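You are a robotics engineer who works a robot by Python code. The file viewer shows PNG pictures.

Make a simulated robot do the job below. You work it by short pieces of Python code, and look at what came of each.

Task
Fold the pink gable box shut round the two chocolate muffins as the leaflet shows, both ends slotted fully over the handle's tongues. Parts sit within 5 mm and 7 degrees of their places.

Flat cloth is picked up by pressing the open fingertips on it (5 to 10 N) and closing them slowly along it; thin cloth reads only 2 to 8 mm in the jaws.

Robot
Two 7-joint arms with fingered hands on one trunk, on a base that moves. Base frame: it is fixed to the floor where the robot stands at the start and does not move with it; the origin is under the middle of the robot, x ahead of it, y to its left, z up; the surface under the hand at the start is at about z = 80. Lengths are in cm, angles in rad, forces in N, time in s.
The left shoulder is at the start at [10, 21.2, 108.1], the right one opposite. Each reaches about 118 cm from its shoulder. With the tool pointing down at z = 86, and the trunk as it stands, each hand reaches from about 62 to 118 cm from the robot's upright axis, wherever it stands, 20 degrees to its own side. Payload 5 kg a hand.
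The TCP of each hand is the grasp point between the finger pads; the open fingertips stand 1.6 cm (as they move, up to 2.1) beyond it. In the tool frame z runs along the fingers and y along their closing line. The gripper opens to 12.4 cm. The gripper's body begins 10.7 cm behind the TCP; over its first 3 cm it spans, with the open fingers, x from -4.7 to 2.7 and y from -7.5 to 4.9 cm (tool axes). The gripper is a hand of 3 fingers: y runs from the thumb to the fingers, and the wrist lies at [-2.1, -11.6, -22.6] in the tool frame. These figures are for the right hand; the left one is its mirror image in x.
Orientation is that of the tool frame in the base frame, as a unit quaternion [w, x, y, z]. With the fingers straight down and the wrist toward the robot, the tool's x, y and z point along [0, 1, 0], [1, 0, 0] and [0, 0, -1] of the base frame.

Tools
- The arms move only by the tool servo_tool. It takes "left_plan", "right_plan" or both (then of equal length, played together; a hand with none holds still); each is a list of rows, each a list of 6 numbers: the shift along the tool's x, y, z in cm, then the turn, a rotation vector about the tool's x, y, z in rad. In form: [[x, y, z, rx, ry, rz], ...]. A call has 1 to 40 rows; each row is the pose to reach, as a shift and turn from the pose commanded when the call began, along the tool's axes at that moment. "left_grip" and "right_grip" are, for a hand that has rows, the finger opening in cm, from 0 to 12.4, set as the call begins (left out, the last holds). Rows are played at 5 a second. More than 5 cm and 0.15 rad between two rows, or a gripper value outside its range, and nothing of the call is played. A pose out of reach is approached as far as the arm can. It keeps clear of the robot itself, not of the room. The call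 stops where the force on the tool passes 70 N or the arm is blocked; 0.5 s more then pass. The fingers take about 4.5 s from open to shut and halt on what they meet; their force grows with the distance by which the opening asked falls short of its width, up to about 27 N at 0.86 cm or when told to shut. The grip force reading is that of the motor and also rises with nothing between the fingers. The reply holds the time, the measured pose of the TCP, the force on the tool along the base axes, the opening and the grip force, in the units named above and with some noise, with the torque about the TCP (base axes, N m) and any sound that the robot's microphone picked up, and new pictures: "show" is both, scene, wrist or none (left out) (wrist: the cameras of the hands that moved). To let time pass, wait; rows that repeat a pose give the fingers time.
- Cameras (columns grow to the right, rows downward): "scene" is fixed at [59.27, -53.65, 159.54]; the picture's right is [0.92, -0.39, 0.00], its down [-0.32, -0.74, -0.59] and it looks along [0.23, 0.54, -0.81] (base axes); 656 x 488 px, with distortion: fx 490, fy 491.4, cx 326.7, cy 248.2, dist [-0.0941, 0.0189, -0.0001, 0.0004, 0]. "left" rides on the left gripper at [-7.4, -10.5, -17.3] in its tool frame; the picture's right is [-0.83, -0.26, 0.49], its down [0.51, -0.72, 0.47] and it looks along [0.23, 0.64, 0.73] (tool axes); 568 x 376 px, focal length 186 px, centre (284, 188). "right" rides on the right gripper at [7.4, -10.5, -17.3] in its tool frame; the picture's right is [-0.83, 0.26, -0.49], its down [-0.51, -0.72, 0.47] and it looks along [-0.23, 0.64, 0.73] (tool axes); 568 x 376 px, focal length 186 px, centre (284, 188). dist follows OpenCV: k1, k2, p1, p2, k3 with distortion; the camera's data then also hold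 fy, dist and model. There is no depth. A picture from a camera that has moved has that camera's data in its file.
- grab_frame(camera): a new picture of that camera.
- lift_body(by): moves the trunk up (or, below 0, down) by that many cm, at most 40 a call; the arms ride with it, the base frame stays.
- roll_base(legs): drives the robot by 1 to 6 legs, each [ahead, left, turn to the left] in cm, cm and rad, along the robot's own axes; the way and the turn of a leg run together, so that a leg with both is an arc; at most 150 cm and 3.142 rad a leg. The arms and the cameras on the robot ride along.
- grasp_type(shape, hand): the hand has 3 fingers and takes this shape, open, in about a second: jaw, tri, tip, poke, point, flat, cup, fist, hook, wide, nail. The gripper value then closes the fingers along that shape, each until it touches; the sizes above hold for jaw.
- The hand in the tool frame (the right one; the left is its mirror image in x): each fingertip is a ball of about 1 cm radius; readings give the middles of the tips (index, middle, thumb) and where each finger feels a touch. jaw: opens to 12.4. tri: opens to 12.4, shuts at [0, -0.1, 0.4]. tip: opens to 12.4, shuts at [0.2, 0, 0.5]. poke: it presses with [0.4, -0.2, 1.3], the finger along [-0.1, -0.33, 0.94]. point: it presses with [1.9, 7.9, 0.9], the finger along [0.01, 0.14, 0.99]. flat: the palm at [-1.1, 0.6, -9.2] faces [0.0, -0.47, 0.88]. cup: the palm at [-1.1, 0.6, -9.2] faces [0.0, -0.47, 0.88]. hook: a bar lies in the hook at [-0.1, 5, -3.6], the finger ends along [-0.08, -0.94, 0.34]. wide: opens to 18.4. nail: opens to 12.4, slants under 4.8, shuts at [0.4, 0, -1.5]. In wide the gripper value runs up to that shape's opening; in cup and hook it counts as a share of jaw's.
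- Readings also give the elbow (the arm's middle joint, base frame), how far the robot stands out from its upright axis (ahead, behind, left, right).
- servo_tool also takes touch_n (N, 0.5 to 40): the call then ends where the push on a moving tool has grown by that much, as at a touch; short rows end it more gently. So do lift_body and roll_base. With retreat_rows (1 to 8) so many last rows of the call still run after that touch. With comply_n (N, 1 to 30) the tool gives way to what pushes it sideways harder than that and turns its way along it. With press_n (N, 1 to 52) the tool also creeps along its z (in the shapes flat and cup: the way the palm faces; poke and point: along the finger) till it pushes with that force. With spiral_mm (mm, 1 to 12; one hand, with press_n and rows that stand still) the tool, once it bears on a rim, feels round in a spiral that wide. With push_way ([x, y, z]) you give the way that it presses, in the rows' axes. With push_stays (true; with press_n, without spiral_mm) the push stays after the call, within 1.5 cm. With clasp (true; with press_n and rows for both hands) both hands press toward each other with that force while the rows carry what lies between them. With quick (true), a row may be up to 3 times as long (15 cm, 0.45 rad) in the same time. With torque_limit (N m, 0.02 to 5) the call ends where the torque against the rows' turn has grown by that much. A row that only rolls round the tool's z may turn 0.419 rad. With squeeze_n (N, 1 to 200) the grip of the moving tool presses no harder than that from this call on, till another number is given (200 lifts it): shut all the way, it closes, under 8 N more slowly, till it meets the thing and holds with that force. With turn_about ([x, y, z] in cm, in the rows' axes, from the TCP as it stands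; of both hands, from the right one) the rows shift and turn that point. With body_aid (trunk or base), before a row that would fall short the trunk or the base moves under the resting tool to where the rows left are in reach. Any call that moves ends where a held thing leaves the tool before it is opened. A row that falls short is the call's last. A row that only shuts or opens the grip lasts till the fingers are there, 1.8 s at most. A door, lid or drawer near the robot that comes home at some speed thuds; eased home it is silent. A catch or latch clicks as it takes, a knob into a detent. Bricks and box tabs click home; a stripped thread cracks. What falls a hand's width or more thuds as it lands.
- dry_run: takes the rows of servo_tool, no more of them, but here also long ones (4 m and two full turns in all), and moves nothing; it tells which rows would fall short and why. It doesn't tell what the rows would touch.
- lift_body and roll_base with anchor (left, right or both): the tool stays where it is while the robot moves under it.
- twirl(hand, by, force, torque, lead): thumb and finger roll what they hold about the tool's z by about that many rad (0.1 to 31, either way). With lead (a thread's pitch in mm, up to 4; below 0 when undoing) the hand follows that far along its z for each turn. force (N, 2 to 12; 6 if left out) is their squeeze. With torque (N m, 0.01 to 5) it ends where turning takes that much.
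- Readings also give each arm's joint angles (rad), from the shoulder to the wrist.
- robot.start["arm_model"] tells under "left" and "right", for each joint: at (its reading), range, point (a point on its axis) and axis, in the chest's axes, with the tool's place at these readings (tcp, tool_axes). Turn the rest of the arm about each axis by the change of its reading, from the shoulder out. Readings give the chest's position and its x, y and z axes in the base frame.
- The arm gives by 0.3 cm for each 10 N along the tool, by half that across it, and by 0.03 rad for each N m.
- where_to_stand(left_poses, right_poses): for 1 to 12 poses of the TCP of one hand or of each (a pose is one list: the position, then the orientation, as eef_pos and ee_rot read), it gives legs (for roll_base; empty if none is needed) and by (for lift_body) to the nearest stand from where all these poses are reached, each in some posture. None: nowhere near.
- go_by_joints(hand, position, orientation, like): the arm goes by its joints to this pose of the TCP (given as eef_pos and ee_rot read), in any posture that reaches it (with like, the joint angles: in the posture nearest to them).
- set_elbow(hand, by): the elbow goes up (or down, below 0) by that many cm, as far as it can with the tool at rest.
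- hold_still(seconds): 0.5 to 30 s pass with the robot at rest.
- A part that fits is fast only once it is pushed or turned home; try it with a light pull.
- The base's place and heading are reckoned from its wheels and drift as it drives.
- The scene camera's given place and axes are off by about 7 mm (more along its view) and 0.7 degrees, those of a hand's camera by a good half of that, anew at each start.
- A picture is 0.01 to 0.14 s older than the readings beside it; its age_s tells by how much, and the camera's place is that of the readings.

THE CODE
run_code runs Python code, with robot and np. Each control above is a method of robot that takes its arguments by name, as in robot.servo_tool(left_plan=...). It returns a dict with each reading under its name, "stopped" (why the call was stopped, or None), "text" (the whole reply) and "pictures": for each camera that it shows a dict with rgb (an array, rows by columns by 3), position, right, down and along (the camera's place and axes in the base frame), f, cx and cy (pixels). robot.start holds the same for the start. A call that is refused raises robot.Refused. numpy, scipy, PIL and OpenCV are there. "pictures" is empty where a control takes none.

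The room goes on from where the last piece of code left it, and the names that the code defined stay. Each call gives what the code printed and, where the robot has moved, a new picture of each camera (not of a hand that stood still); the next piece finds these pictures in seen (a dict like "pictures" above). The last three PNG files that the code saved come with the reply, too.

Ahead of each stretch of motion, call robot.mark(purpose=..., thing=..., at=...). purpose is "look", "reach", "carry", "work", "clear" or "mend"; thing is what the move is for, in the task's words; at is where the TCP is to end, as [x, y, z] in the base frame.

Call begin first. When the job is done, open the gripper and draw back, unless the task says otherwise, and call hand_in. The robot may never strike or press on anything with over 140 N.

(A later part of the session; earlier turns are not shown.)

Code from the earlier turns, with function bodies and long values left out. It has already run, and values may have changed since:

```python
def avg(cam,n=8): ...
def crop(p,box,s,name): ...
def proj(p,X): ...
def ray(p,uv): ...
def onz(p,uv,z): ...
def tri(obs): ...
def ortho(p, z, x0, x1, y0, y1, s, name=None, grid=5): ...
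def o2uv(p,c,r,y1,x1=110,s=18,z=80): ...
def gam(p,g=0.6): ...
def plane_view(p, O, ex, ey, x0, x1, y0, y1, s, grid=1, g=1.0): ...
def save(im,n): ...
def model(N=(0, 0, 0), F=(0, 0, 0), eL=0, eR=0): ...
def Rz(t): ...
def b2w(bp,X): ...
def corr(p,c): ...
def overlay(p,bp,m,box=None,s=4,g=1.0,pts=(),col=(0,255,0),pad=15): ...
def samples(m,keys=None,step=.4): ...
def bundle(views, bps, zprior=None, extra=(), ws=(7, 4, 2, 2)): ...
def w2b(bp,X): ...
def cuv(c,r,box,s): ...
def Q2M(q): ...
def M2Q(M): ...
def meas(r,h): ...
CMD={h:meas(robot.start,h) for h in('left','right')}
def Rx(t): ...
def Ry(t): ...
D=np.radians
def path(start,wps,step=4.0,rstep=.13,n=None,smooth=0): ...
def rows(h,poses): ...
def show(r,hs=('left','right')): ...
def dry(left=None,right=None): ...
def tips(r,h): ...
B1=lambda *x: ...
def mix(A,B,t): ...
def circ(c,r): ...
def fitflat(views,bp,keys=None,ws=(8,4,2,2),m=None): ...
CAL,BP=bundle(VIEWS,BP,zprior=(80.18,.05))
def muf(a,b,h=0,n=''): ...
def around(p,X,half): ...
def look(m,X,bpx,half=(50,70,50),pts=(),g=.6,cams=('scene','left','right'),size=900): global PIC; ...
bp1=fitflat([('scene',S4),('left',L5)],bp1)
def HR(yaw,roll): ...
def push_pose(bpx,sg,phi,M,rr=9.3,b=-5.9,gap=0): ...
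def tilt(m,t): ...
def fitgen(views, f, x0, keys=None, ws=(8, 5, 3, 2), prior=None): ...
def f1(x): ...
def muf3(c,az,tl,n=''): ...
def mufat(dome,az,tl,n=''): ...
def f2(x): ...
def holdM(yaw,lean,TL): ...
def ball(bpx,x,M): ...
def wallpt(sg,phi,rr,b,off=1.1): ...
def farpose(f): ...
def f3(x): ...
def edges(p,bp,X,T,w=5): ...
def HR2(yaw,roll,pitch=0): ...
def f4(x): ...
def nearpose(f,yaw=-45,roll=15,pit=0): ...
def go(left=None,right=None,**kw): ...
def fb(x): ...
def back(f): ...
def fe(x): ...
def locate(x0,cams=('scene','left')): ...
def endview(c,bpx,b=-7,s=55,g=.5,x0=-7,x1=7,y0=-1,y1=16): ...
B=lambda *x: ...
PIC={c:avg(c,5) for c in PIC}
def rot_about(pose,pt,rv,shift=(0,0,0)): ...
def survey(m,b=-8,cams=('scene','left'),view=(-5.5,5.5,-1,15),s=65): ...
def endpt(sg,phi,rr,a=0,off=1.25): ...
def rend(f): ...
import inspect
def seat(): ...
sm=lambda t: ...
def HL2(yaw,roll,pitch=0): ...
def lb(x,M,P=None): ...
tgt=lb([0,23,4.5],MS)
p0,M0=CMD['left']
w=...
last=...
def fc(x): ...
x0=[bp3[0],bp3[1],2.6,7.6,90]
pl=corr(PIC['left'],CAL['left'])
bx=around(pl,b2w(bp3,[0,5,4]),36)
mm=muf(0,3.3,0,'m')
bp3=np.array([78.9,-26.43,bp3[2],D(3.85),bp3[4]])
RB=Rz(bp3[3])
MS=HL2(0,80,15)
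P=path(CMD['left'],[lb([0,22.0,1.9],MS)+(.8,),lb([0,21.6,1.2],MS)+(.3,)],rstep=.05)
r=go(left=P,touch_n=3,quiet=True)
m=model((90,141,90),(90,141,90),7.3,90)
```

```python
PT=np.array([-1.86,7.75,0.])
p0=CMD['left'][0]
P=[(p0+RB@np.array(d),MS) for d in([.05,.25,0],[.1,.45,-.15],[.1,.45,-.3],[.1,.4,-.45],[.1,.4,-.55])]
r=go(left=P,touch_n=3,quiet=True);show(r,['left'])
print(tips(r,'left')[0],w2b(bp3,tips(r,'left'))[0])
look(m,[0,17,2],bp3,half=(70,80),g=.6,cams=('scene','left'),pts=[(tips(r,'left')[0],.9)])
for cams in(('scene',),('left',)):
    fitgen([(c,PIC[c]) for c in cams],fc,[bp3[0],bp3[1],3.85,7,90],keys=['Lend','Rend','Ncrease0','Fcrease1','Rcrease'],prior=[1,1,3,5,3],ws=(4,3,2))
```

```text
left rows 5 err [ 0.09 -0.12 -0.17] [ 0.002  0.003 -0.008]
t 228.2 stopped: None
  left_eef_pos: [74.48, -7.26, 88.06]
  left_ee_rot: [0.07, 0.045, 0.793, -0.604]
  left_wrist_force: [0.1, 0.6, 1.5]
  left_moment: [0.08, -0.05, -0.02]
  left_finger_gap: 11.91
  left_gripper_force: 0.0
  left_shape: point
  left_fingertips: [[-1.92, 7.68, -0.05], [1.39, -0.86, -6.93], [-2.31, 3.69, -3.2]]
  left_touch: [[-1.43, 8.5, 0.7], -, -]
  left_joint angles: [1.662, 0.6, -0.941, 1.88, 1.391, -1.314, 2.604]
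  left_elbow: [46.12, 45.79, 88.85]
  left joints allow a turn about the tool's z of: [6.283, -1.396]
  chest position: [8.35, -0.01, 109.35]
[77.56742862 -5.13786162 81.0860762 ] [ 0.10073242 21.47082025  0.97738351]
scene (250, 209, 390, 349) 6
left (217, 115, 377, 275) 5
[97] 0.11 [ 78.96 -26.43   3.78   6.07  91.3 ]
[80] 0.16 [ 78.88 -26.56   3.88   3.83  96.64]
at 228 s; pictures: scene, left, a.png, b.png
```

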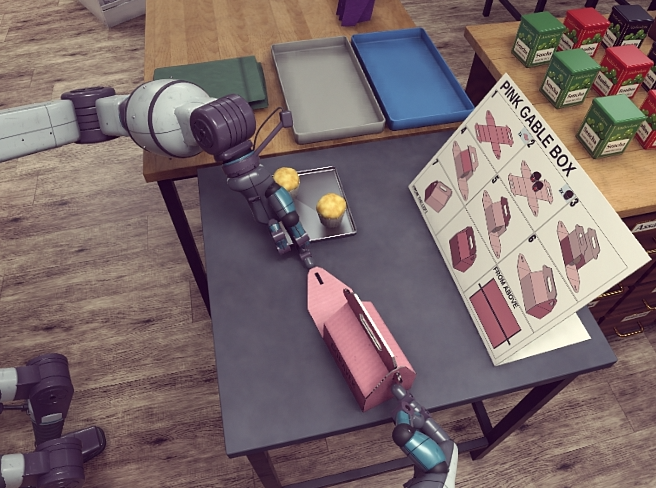

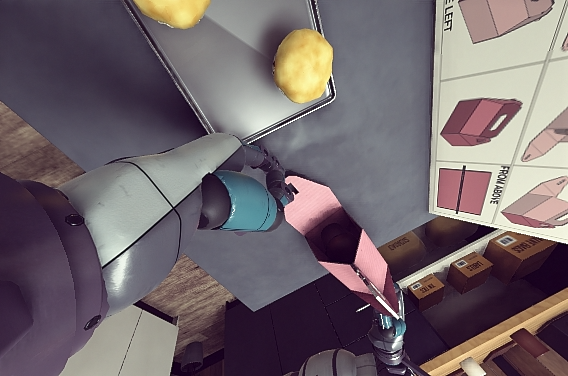

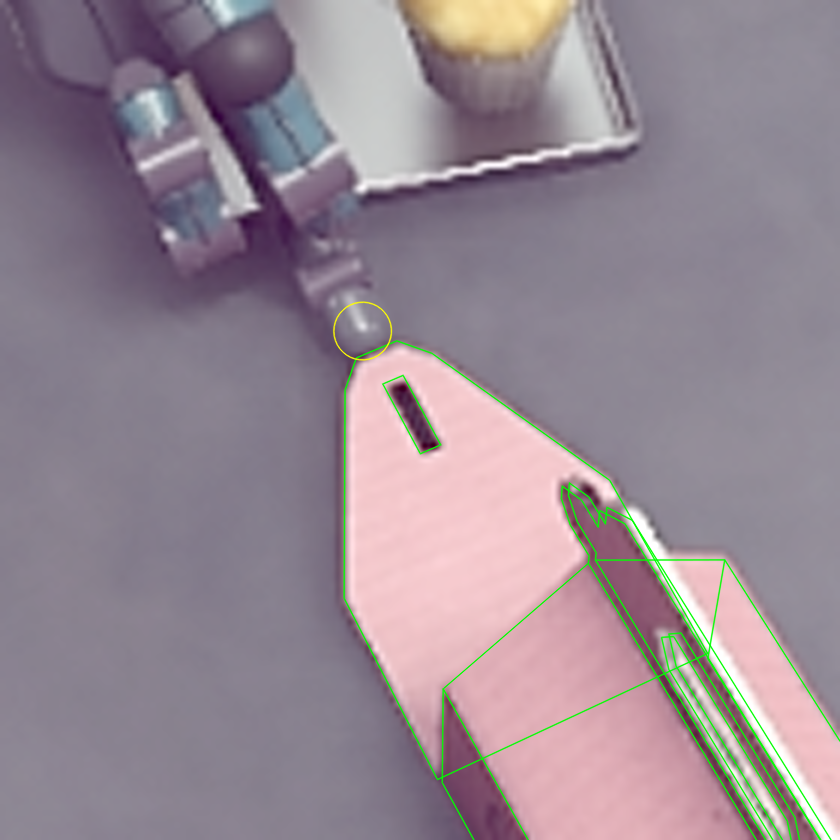

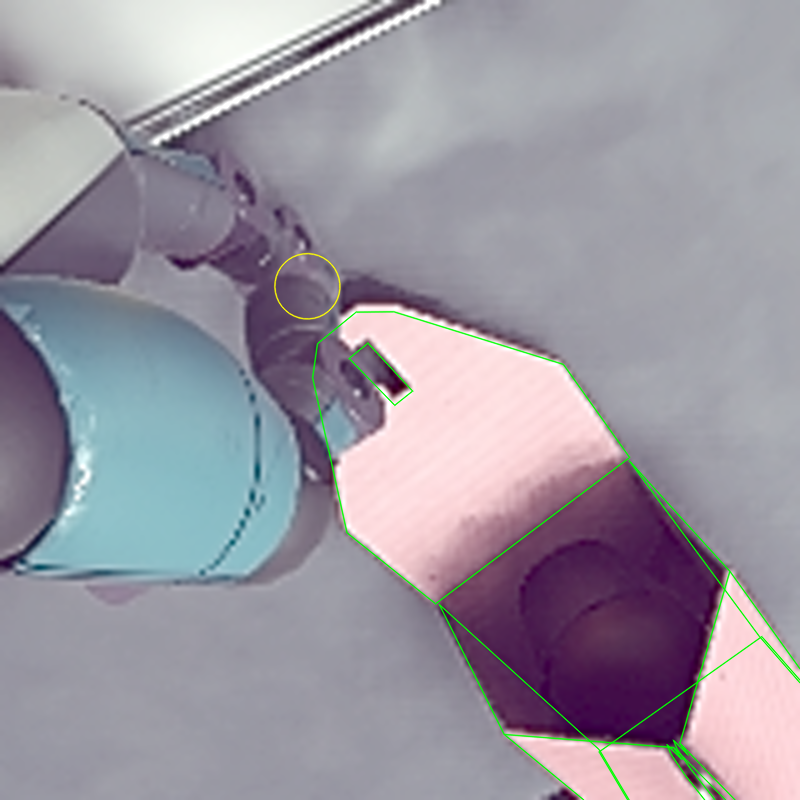

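```python
def lend(f,rr=None):
    M=HL2(0,np.interp(f,[6,60],[80,74]),np.interp(f,[8,25,70],[15,3,3]))
    rc=np.interp(f,[6,12,20,30,45,60,75],[13.68,13.45,13.15,12.6,11,9.2,8.1]) if rr is None else rr
    return lb(endpt(1,f,rc,0,np.interp(f,[6,12,20,30],[.33,.65,.85,.93])),M)
robot.mark(purpose='work',thing='left end of the gable box',at=list(lend(91)[0]))
E=np.array([-.09,.12,.15])
ex=lambda P:(P[0]+E,P[1])
print(w2b(bp3,CMD['left'][0]-E+CMD['left'][1]@PT),[endpt(1,6,13.68,0,.33)])
P=[ex(lb([0,21.2,1.03],MS)),ex(lb([0,20.95,1.06],MS))]+[ex(lend(f)) for f in(6,7.5,9.5,12,14.5,17,20,23,26,29,32)]
r=go(left=P,touch_n=5,quiet=True);show(r)
print(w2b(bp3,tips(r,'left'))[0])
m=model((90,141,90),(90,141,90),32,90)
look(m,[0,9,4],bp3,half=(110,110),g=.6,cams=('scene','left'),pts=[(tips(r,'left')[0],.9)])
for cams in(('scene',),('left',)):
    fitgen([(c,PIC[c]) for c in cams],fc,[bp3[0],bp3[1],3.85,32,90],keys=['Lend','Rend','Ncrease0','Fcrease1','Rcrease'],prior=[1,1,3,5,3],ws=(4,3,2))
```

```text
[ 0.05238506 21.45276531  0.90843176] [array([ 0.        , 20.78955392,  1.10175715])]
left rows 13 err [-0.03 -0.08 -0.3 ] [-0.     0.008 -0.001]
t 231.5 stopped: None
  left_eef_pos: [74.06, -9.01, 92.83]
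  left_ee_rot: [0.097, 0.055, 0.723, -0.681]
  left_wrist_force: [-0.3, -0.5, 0.0]
  left_moment: [0.0, 0.01, -0.01]
  left_finger_gap: 0.0
  left_gripper_force: 0.1
  left_shape: point
  left_fingertips: [[-1.9, 7.78, 0.04], [1.39, -0.86, -6.93], [-2.31, 3.69, -3.2]]
  left_touch: [[-2.06, 7.05, 0.39], -, -]
  left_joint angles: [1.602, 0.6, -0.862, 1.916, 1.428, -1.161, 2.576]
  left_elbow: [45.16, 46.12, 87.07]
  right_eef_pos: [78.76, -35.18, 87.68]
  right_ee_rot: [0.674, -0.663, -0.244, -0.216]
  right_wrist_force: [-0.3, 0.3, -0.3]
  right_moment: [-0.02, 0.01, 0.01]
  right_finger_gap: 0.02
  right_gripper_force: 0.0
  right_shape: poke
  right_fingertips: [[0.41, 0.06, 0.43], [-1.31, -0.43, -5.67], [0.86, -0.41, -5.01]]
  right_joint angles: [1.211, 0.997, -0.363, 1.492, -1.138, 1.246, -1.878]
  right_elbow: [27.49, -60.26, 87.57]
  left joints allow a turn about the tool's z of: [6.283, -1.571]
  chest position: [8.38, -0.02, 109.32]
[-0.1262362  18.15433074  5.57151952]
scene (231, 198, 451, 418) 4
left (192, 85, 412, 305) 4
[99] 0.13 [ 78.95 -26.41   4.01  32.36  91.28]
[58] 0.42 [ 78.9  -26.44   4.67  31.63 110.08]
at 232 s; pictures: scene, left, a.png, b.png
```

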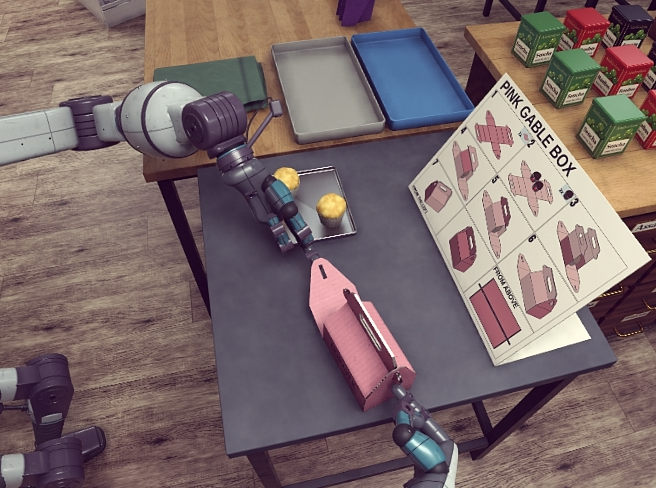

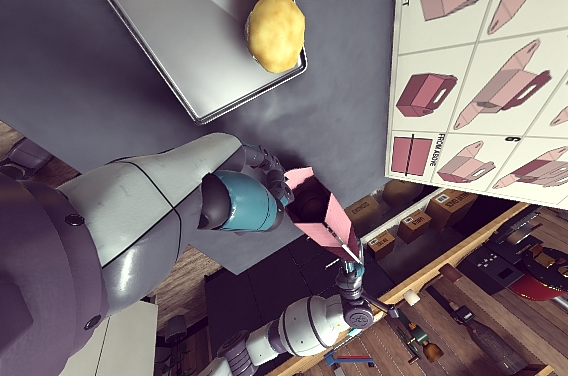

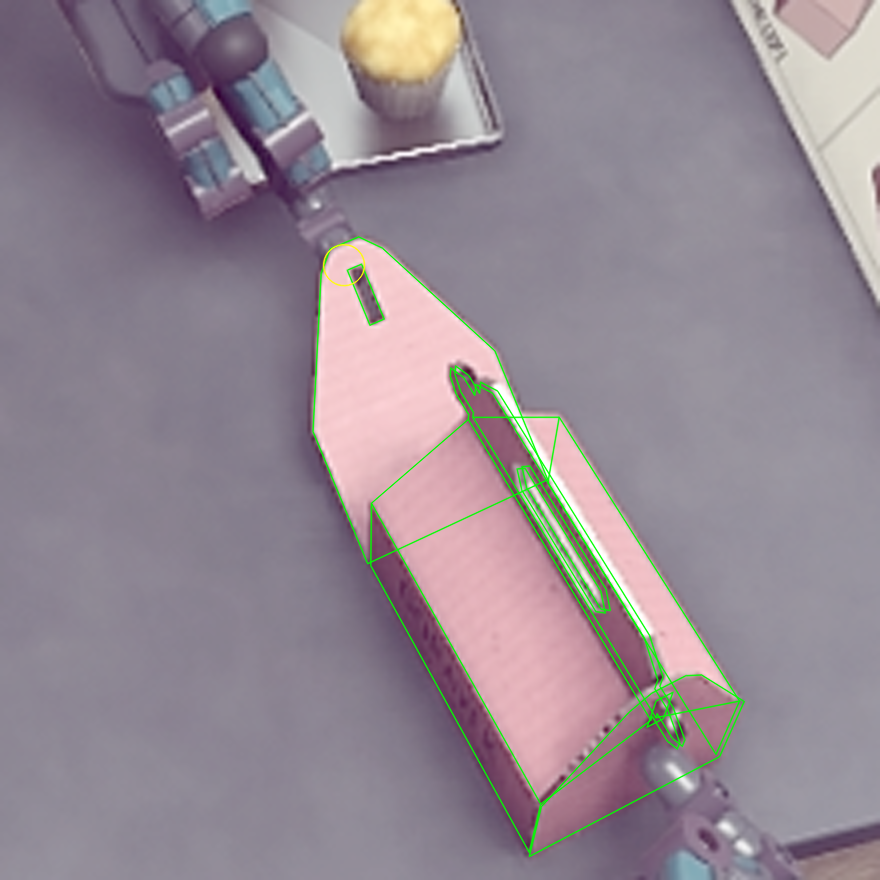

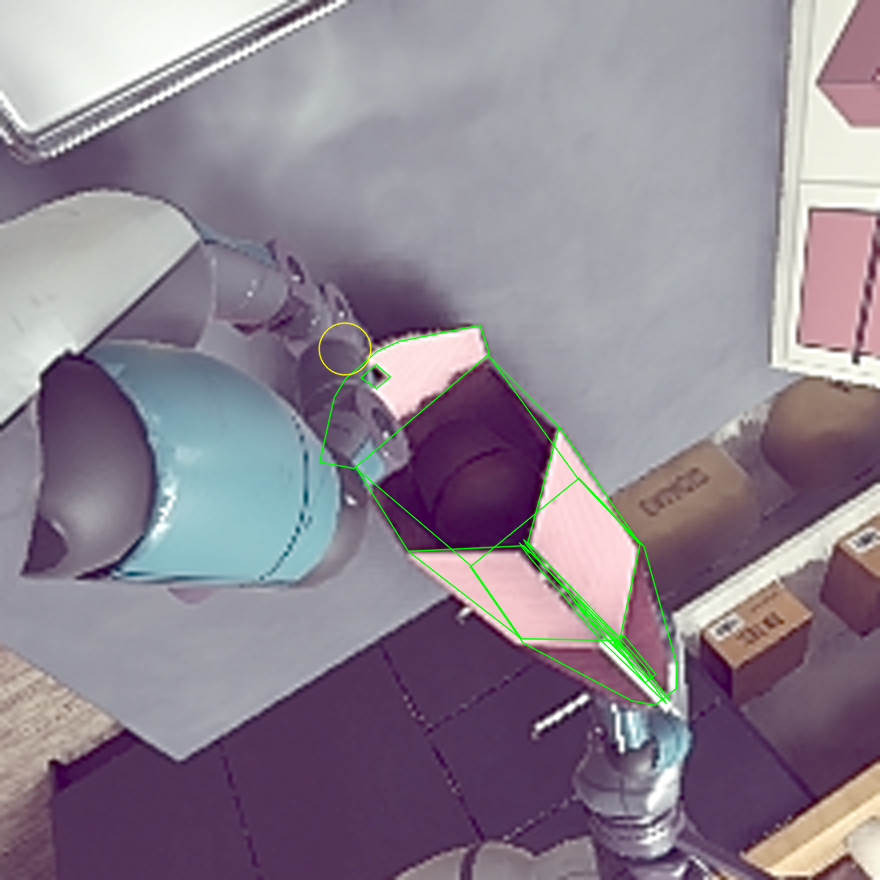

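```python
def lend(f,rr=None):
    M=HL2(0,np.interp(f,[6,60],[80,74]),np.interp(f,[8,25,70],[15,3,0]))
    rc=np.interp(f,[32,45,60,70,79],[12.4,11.7,10.3,9.1,8.15]) if rr is None else rr
    return lb(endpt(1,f,rc,0,.93),M)
E=np.array([0.03,.1,.25])
P=[ex(lend(f)) for f in np.linspace(32,80,17)[1:]]
r=go(left=P,touch_n=5,quiet=True);show(r)
print(w2b(bp3,tips(r,'left'))[0])
def surL(f,b=8.5):
    global m
    m=model((90,141,90),(90,141,90),f,90)
    look(m,[0,1,6],bp3,half=(85,),g=.6,cams=('scene',),pts=[(tips(last,'left')[0],.8),(tips(last,'right')[0],.8)])
    PIC['left']=avg('left',16);PIC['right']=avg('right',12)
    save(endview('left',bp3,b=b,s=100,g=.7,x0=-4,x1=4,y0=7,y1=16),'b.png');print('camL',w2b(bp3,corr(PIC['left'],CAL['left'])['position']))
    save(endview('right',bp3,b=-7.5,s=100,g=.7,x0=-4,x1=4,y0=7,y1=17),'c.png')
    return fitgen([('scene',PIC['scene'])],fc,[bp3[0],bp3[1],np.degrees(bp3[3]),f,90],keys=['Lend','Rend','Ncrease0','Fcrease1','Rcrease'],prior=[1,1,3,5,3],ws=(4,3,2))
surL(80)
```

```text
left rows 16 err [ 0.1  -0.02 -0.24] [ 0.008  0.006 -0.002]
t 235.7 stopped: None
  left_eef_pos: [74.48, -17.21, 94.88]
  left_ee_rot: [0.119, 0.074, 0.706, -0.694]
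  left_wrist_force: [-0.1, 1.4, -0.5]
  left_moment: [0.0, 0.03, 0.03]
  left_finger_gap: 0.0
  left_gripper_force: 0.1
  left_shape: point
  left_fingertips: [[-1.86, 7.67, 0.01], [1.39, -0.86, -6.93], [-2.31, 3.69, -3.2]]
  left_touch: [[-1.9, 7.6, 0.84], -, -]
  left_joint angles: [1.641, 0.459, -0.911, 1.881, 1.297, -1.115, 2.651]
  left_elbow: [48.29, 39.77, 86.34]
  right_eef_pos: [78.76, -35.18, 87.68]
  right_ee_rot: [0.674, -0.663, -0.244, -0.216]
  right_wrist_force: [0.4, 0.2, -0.5]
  right_moment: [0.0, 0.0, 0.03]
  right_finger_gap: 0.02
  right_gripper_force: 0.1
  right_shape: poke
  right_fingertips: [[0.41, 0.06, 0.43], [-1.31, -0.43, -5.67], [0.86, -0.41, -5.01]]
  right_joint angles: [1.211, 0.997, -0.363, 1.492, -1.138, 1.246, -1.878]
  right_elbow: [27.49, -60.26, 87.57]
  left joints allow a turn about the tool's z of: [6.283, -1.571]
  chest position: [8.38, -0.01, 109.33]
[0.0773559  9.5961564  7.93632377]
scene (280, 257, 450, 427) 5
camL [ 0.54598627 26.90719338 27.16570606]
[88] 0.17 [ 78.93 -26.5    3.68  80.15  91.57]
at 236 s; pictures: scene, left, a.png, b.png, c.png
```

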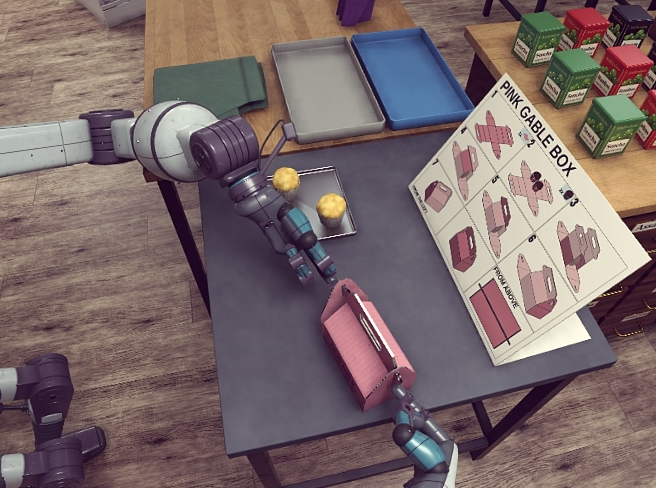

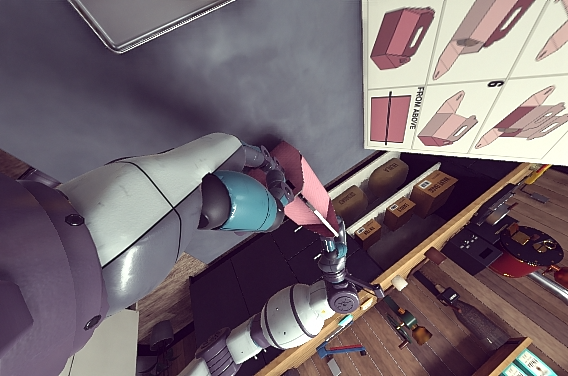

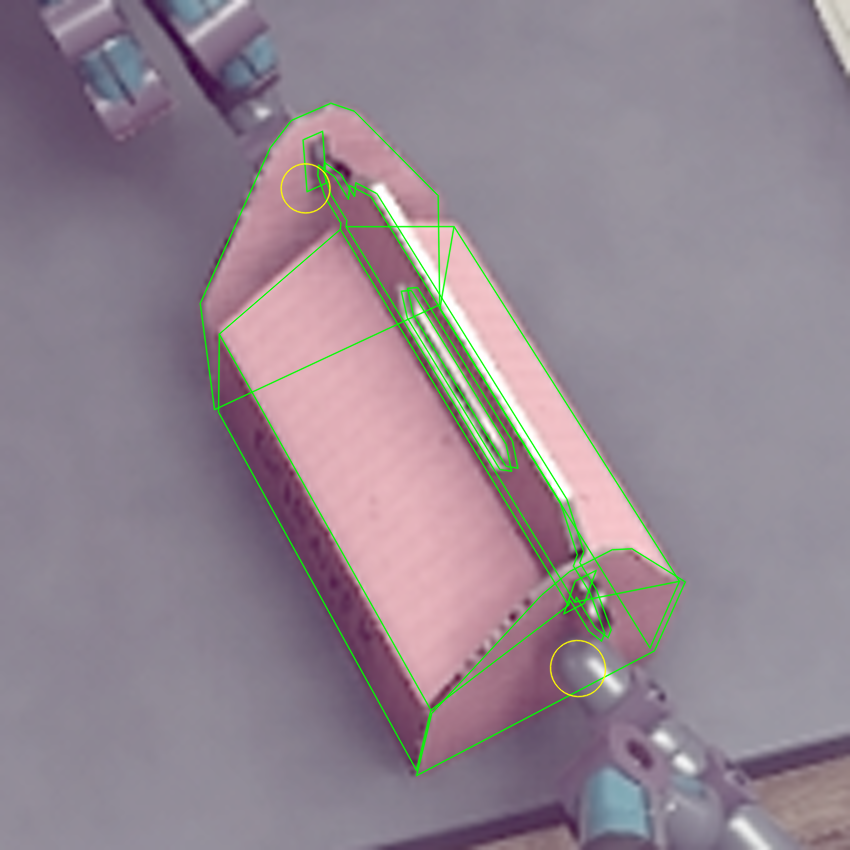

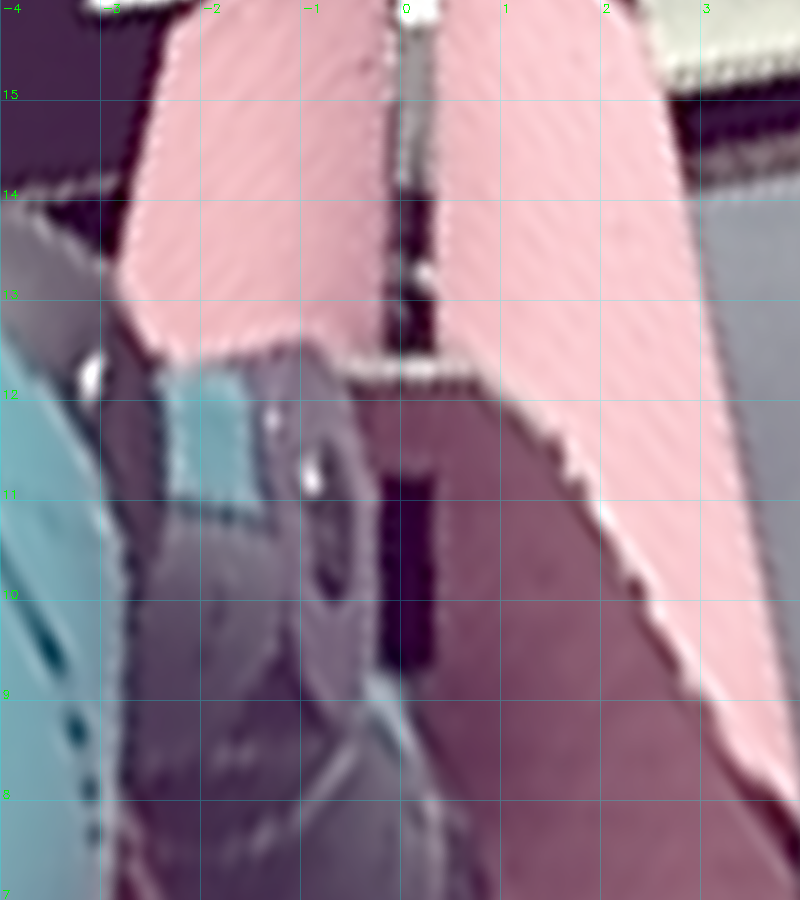

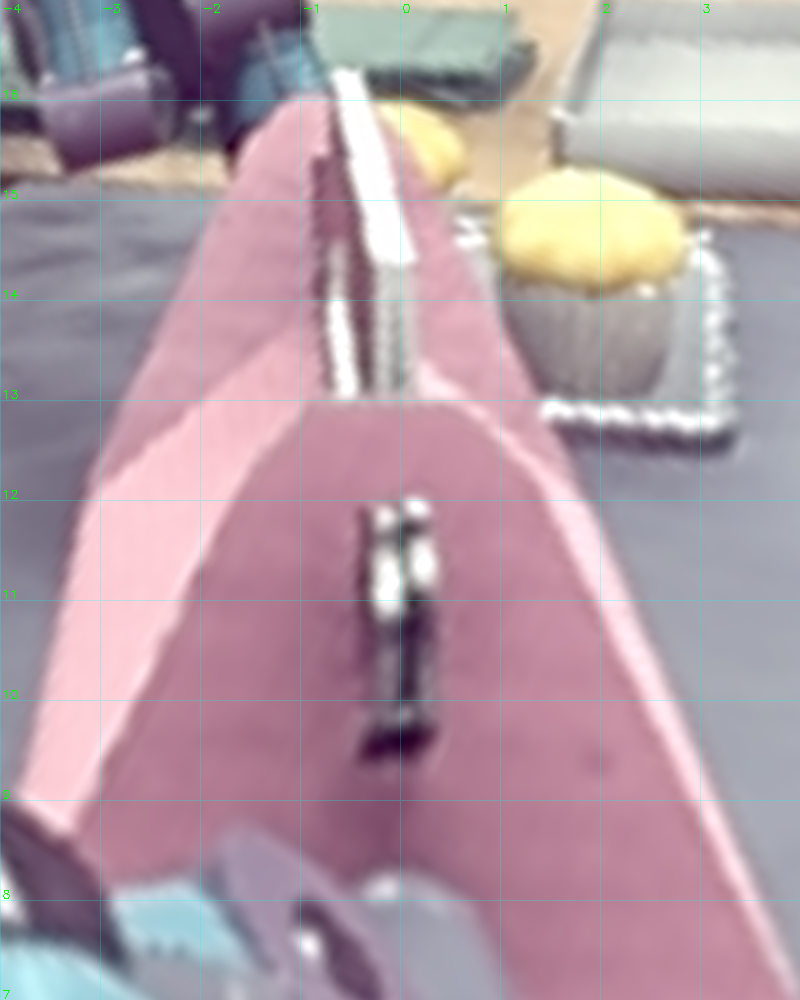

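```python
E=np.array([-0.02,.05,.25])
P=[ex(lend(f)) for f in np.linspace(80,86,8)[1:]]
r=go(left=P,touch_n=3,quiet=True);show(r)
print(w2b(bp3,tips(r,'left'))[0])
surL(85,b=8)
```

```text
left rows 7 err [ 0.08  0.01 -0.31] [ 0.008  0.006 -0.005]
t 237.6 stopped: None
  left_eef_pos: [74.47, -18.06, 95.01]
  left_ee_rot: [0.118, 0.075, 0.706, -0.694]
  left_wrist_force: [0.0, 2.8, -0.8]
  left_moment: [0.22, 0.09, 0.13]
  left_finger_gap: 0.0
  left_gripper_force: 0.0
  left_shape: point
  left_fingertips: [[-1.88, 7.88, -0.03], [1.39, -0.86, -6.93], [-2.31, 3.69, -3.2]]
  left_touch: [[-1.91, 7.75, 0.75], -, -]
  left_joint angles: [1.646, 0.443, -0.915, 1.873, 1.288, -1.117, 2.656]
  left_elbow: [48.59, 39.16, 86.74]
  right_eef_pos: [78.69, -35.27, 87.75]
  right_ee_rot: [0.674, -0.663, -0.243, -0.215]
  right_wrist_force: [0.1, -3.5, -1.0]
  right_moment: [-0.01, 0.0, -0.02]
  right_finger_gap: 0.02
  right_gripper_force: 0.1
  right_shape: poke
  right_fingertips: [[0.41, 0.06, 0.43], [-1.31, -0.43, -5.67], [0.86, -0.41, -5.01]]
  right_touch: [[0.82, 0.54, 1.48], -, -]
  right_joint angles: [1.211, 0.997, -0.363, 1.491, -1.138, 1.246, -1.878]
  right_elbow: [27.43, -60.77, 87.29]
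  left joints allow a turn about the tool's z of: [6.283, -1.571]
  chest position: [8.39, -0.02, 109.33]
[0.08679471 8.77665506 7.86952989]
scene (280, 257, 450, 427) 5
camL [ 0.57422883 26.12801774 27.3576638 ]
[87] 0.28 [ 79.02 -26.59   3.54  83.75  91.55]
at 238 s; pictures: scene, left, a.png, b.png, c.png
```

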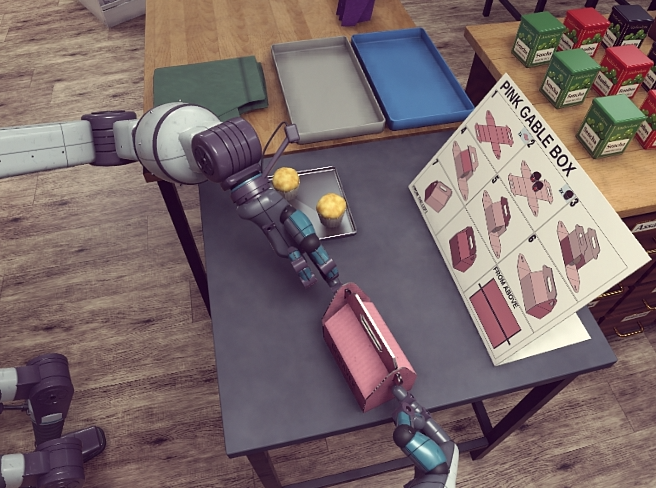

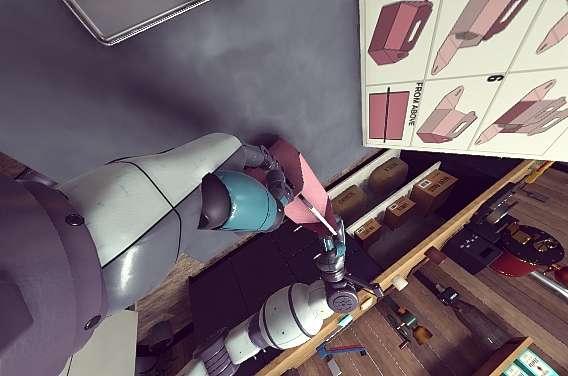

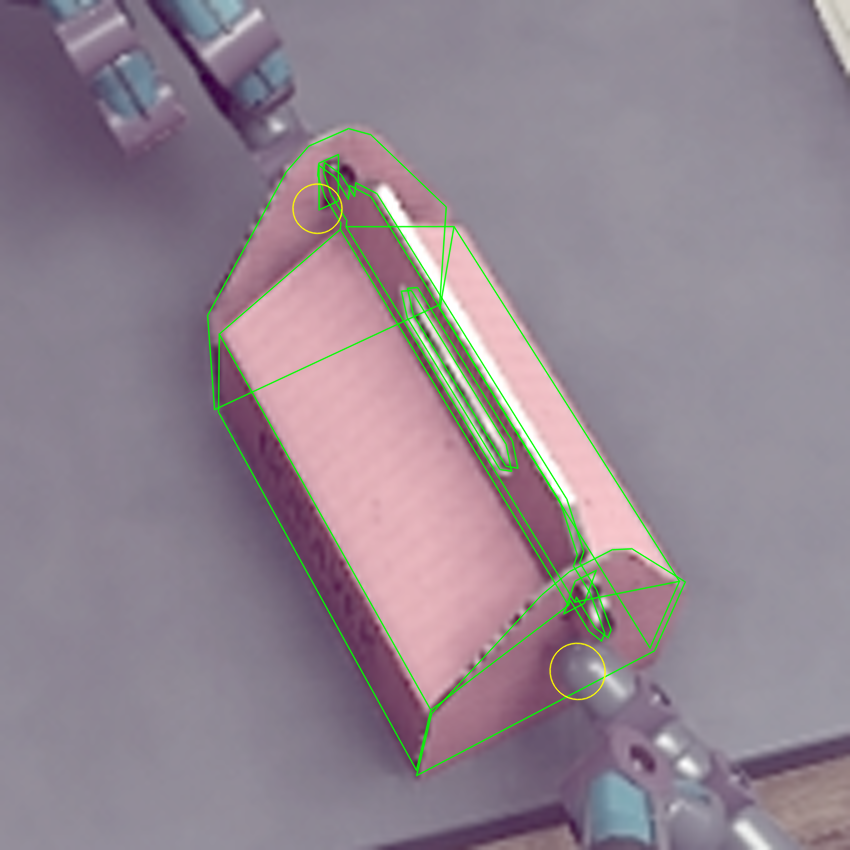

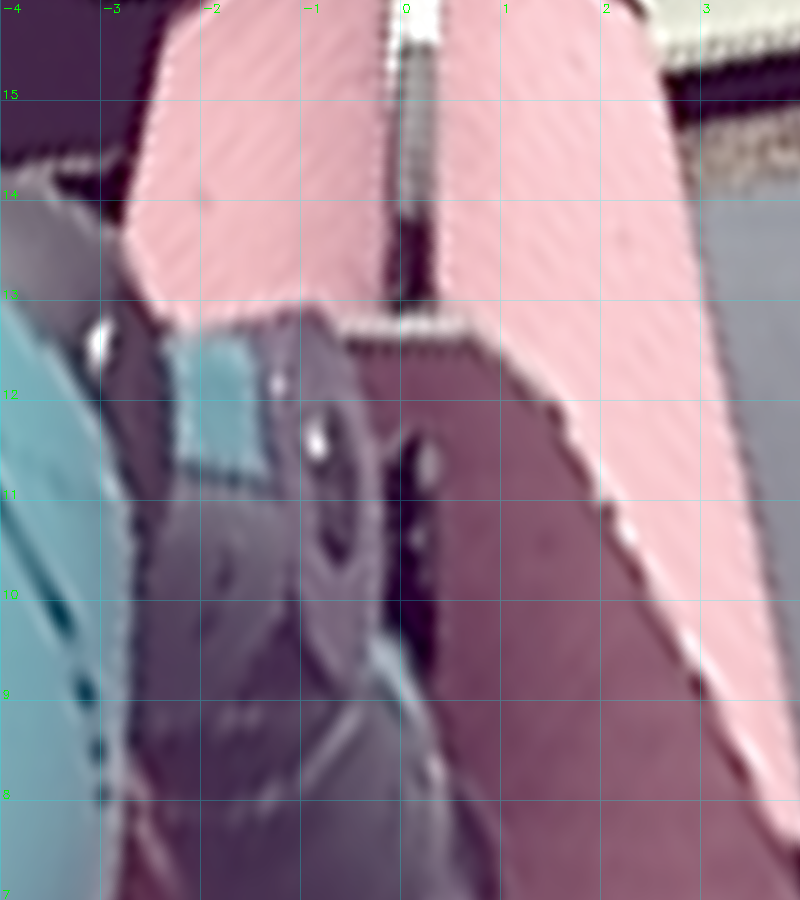

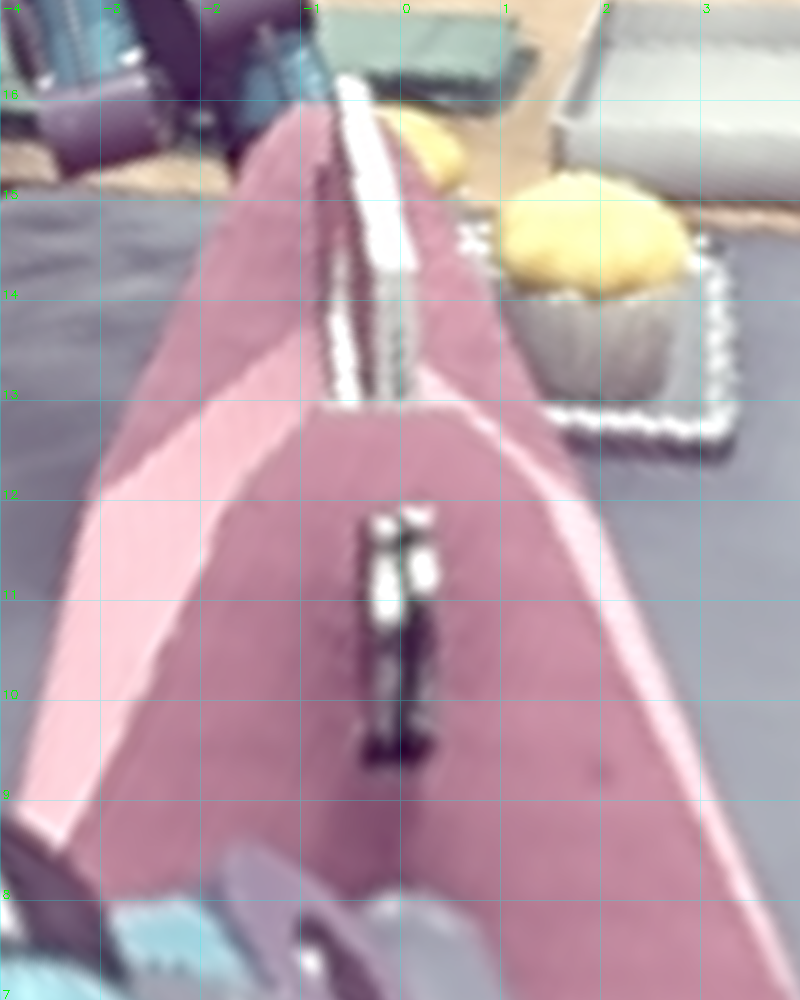

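```python
PIC['left']=avg('left',40);PIC['scene']=avg('scene',30)
save(endview('left',bp3,b=8.3,s=200,g=.45,x0=-2,x1=2,y0=9,y1=14),'a.png')
p=corr(PIC['scene'],CAL['scene']);bx=around(p,b2w(bp3,[0,7.8,10.5]),20);save(overlay(p,bp3,{},bx,22,.7,()),'b.png')
p=corr(PIC['left'],CAL['left']);bx=around(p,b2w(bp3,[0,8.3,11.5]),16);save(overlay(p,bp3,{},bx,26,.45,()),'c.png')
```

```text
at 238 s; pictures: a.png, b.png, c.png
```

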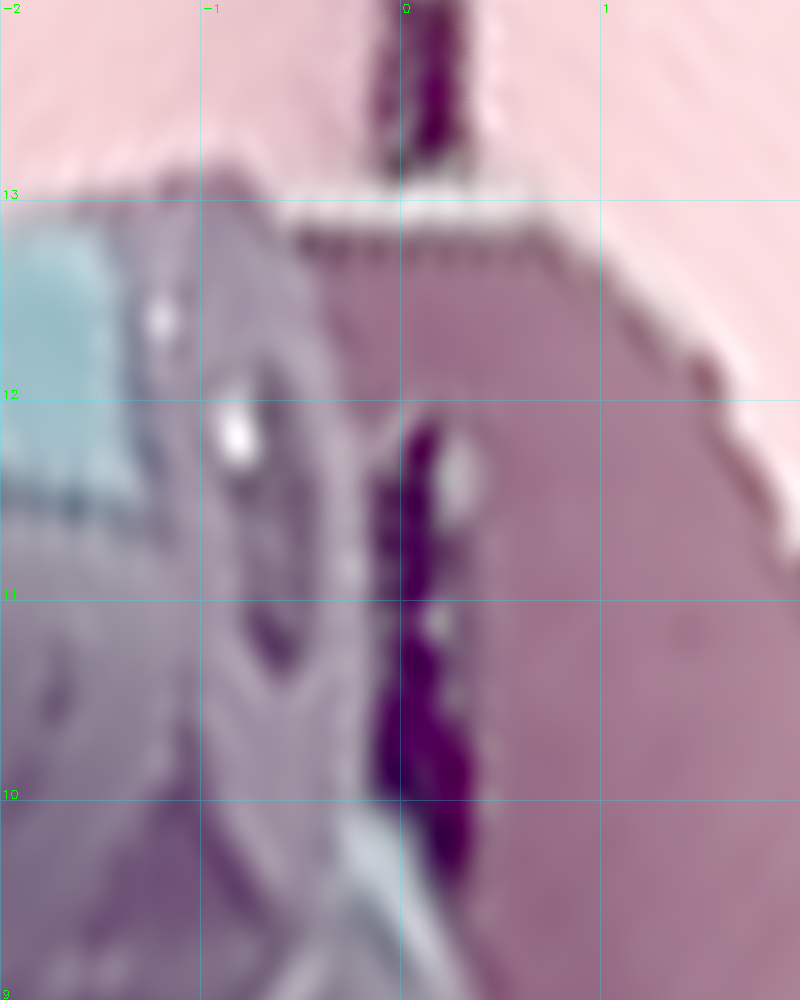

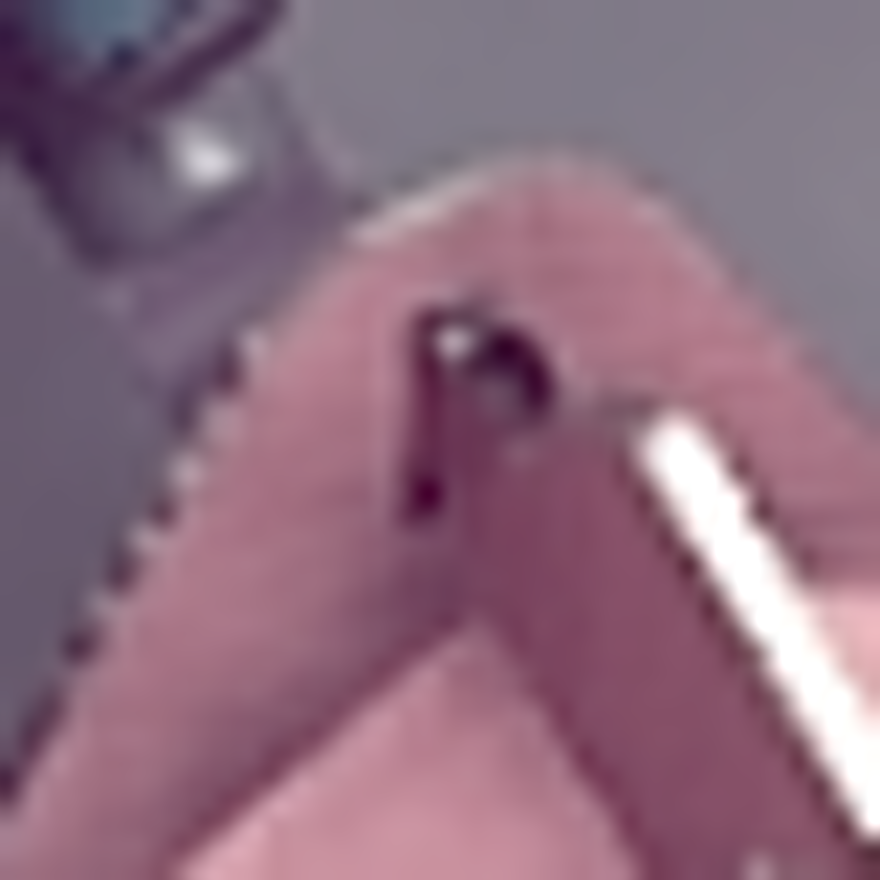

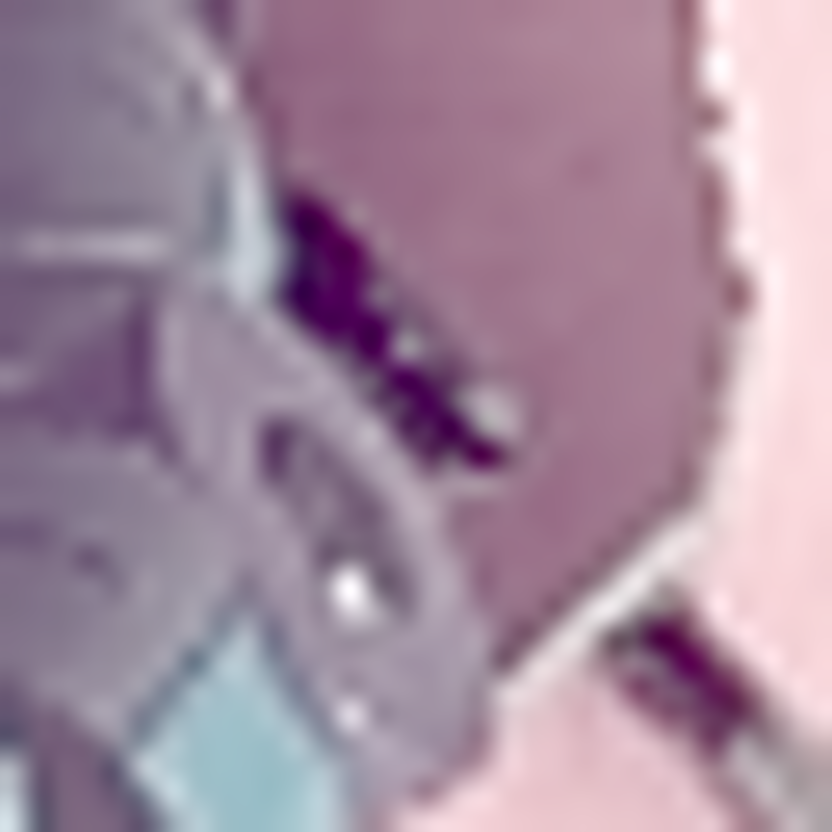

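```python
P=[ex(lend(f)) for f in np.linspace(86,90,7)[1:]]
r=go(left=P,touch_n=5,quiet=True);show(r)
print(w2b(bp3,tips(r,'left'))[0],w2b(bp3,tips(r,'right'))[0])
surL(88,b=7.6)
```

```text
left rows 6 err [ 0.16  0.06 -0.5 ] [ 0.011  0.004 -0.006]
t 239.3 stopped: None
  left_eef_pos: [74.59, -18.57, 94.9]
  left_ee_rot: [0.118, 0.076, 0.707, -0.693]
  left_wrist_force: [0.6, 4.0, -0.5]
  left_moment: [0.28, 0.06, 0.14]
  left_finger_gap: 11.9
  left_gripper_force: 0.0
  left_shape: point
  left_fingertips: [[-1.91, 7.81, -0.06], [1.39, -0.86, -6.93], [-2.31, 3.69, -3.2]]
  left_touch: [[-1.89, 7.76, 0.68], -, -]
  left_joint angles: [1.651, 0.433, -0.918, 1.864, 1.281, -1.119, 2.662]
  left_elbow: [49.16, 38.52, 86.34]
  right_eef_pos: [78.69, -35.32, 87.76]
  right_ee_rot: [0.674, -0.663, -0.244, -0.215]
  right_wrist_force: [1.2, -3.9, -0.6]
  right_moment: [0.0, 0.02, -0.05]
  right_finger_gap: 0.02
  right_gripper_force: 0.1
  right_shape: poke
  right_fingertips: [[0.57, 0.02, 0.37], [-1.31, -0.43, -5.67], [0.86, -0.41, -5.01]]
  right_touch: [[0.78, 0.35, 1.5], -, -]
  right_joint angles: [1.211, 0.998, -0.363, 1.491, -1.138, 1.246, -1.878]
  right_elbow: [27.43, -60.77, 87.29]
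  left joints allow a turn about the tool's z of: [6.283, -1.571]
  chest position: [8.39, -0.02, 109.33]
[0.19365069 8.30255387 7.84138624] [-0.33802293 -8.55185992  8.03125455]
scene (280, 257, 450, 427) 5
camL [ 0.66239917 25.63736357 27.41881131]
[86] 0.29 [ 79.05 -26.66   3.16  86.81  91.59]
at 239 s; pictures: scene, left, a.png, b.png, c.png
```

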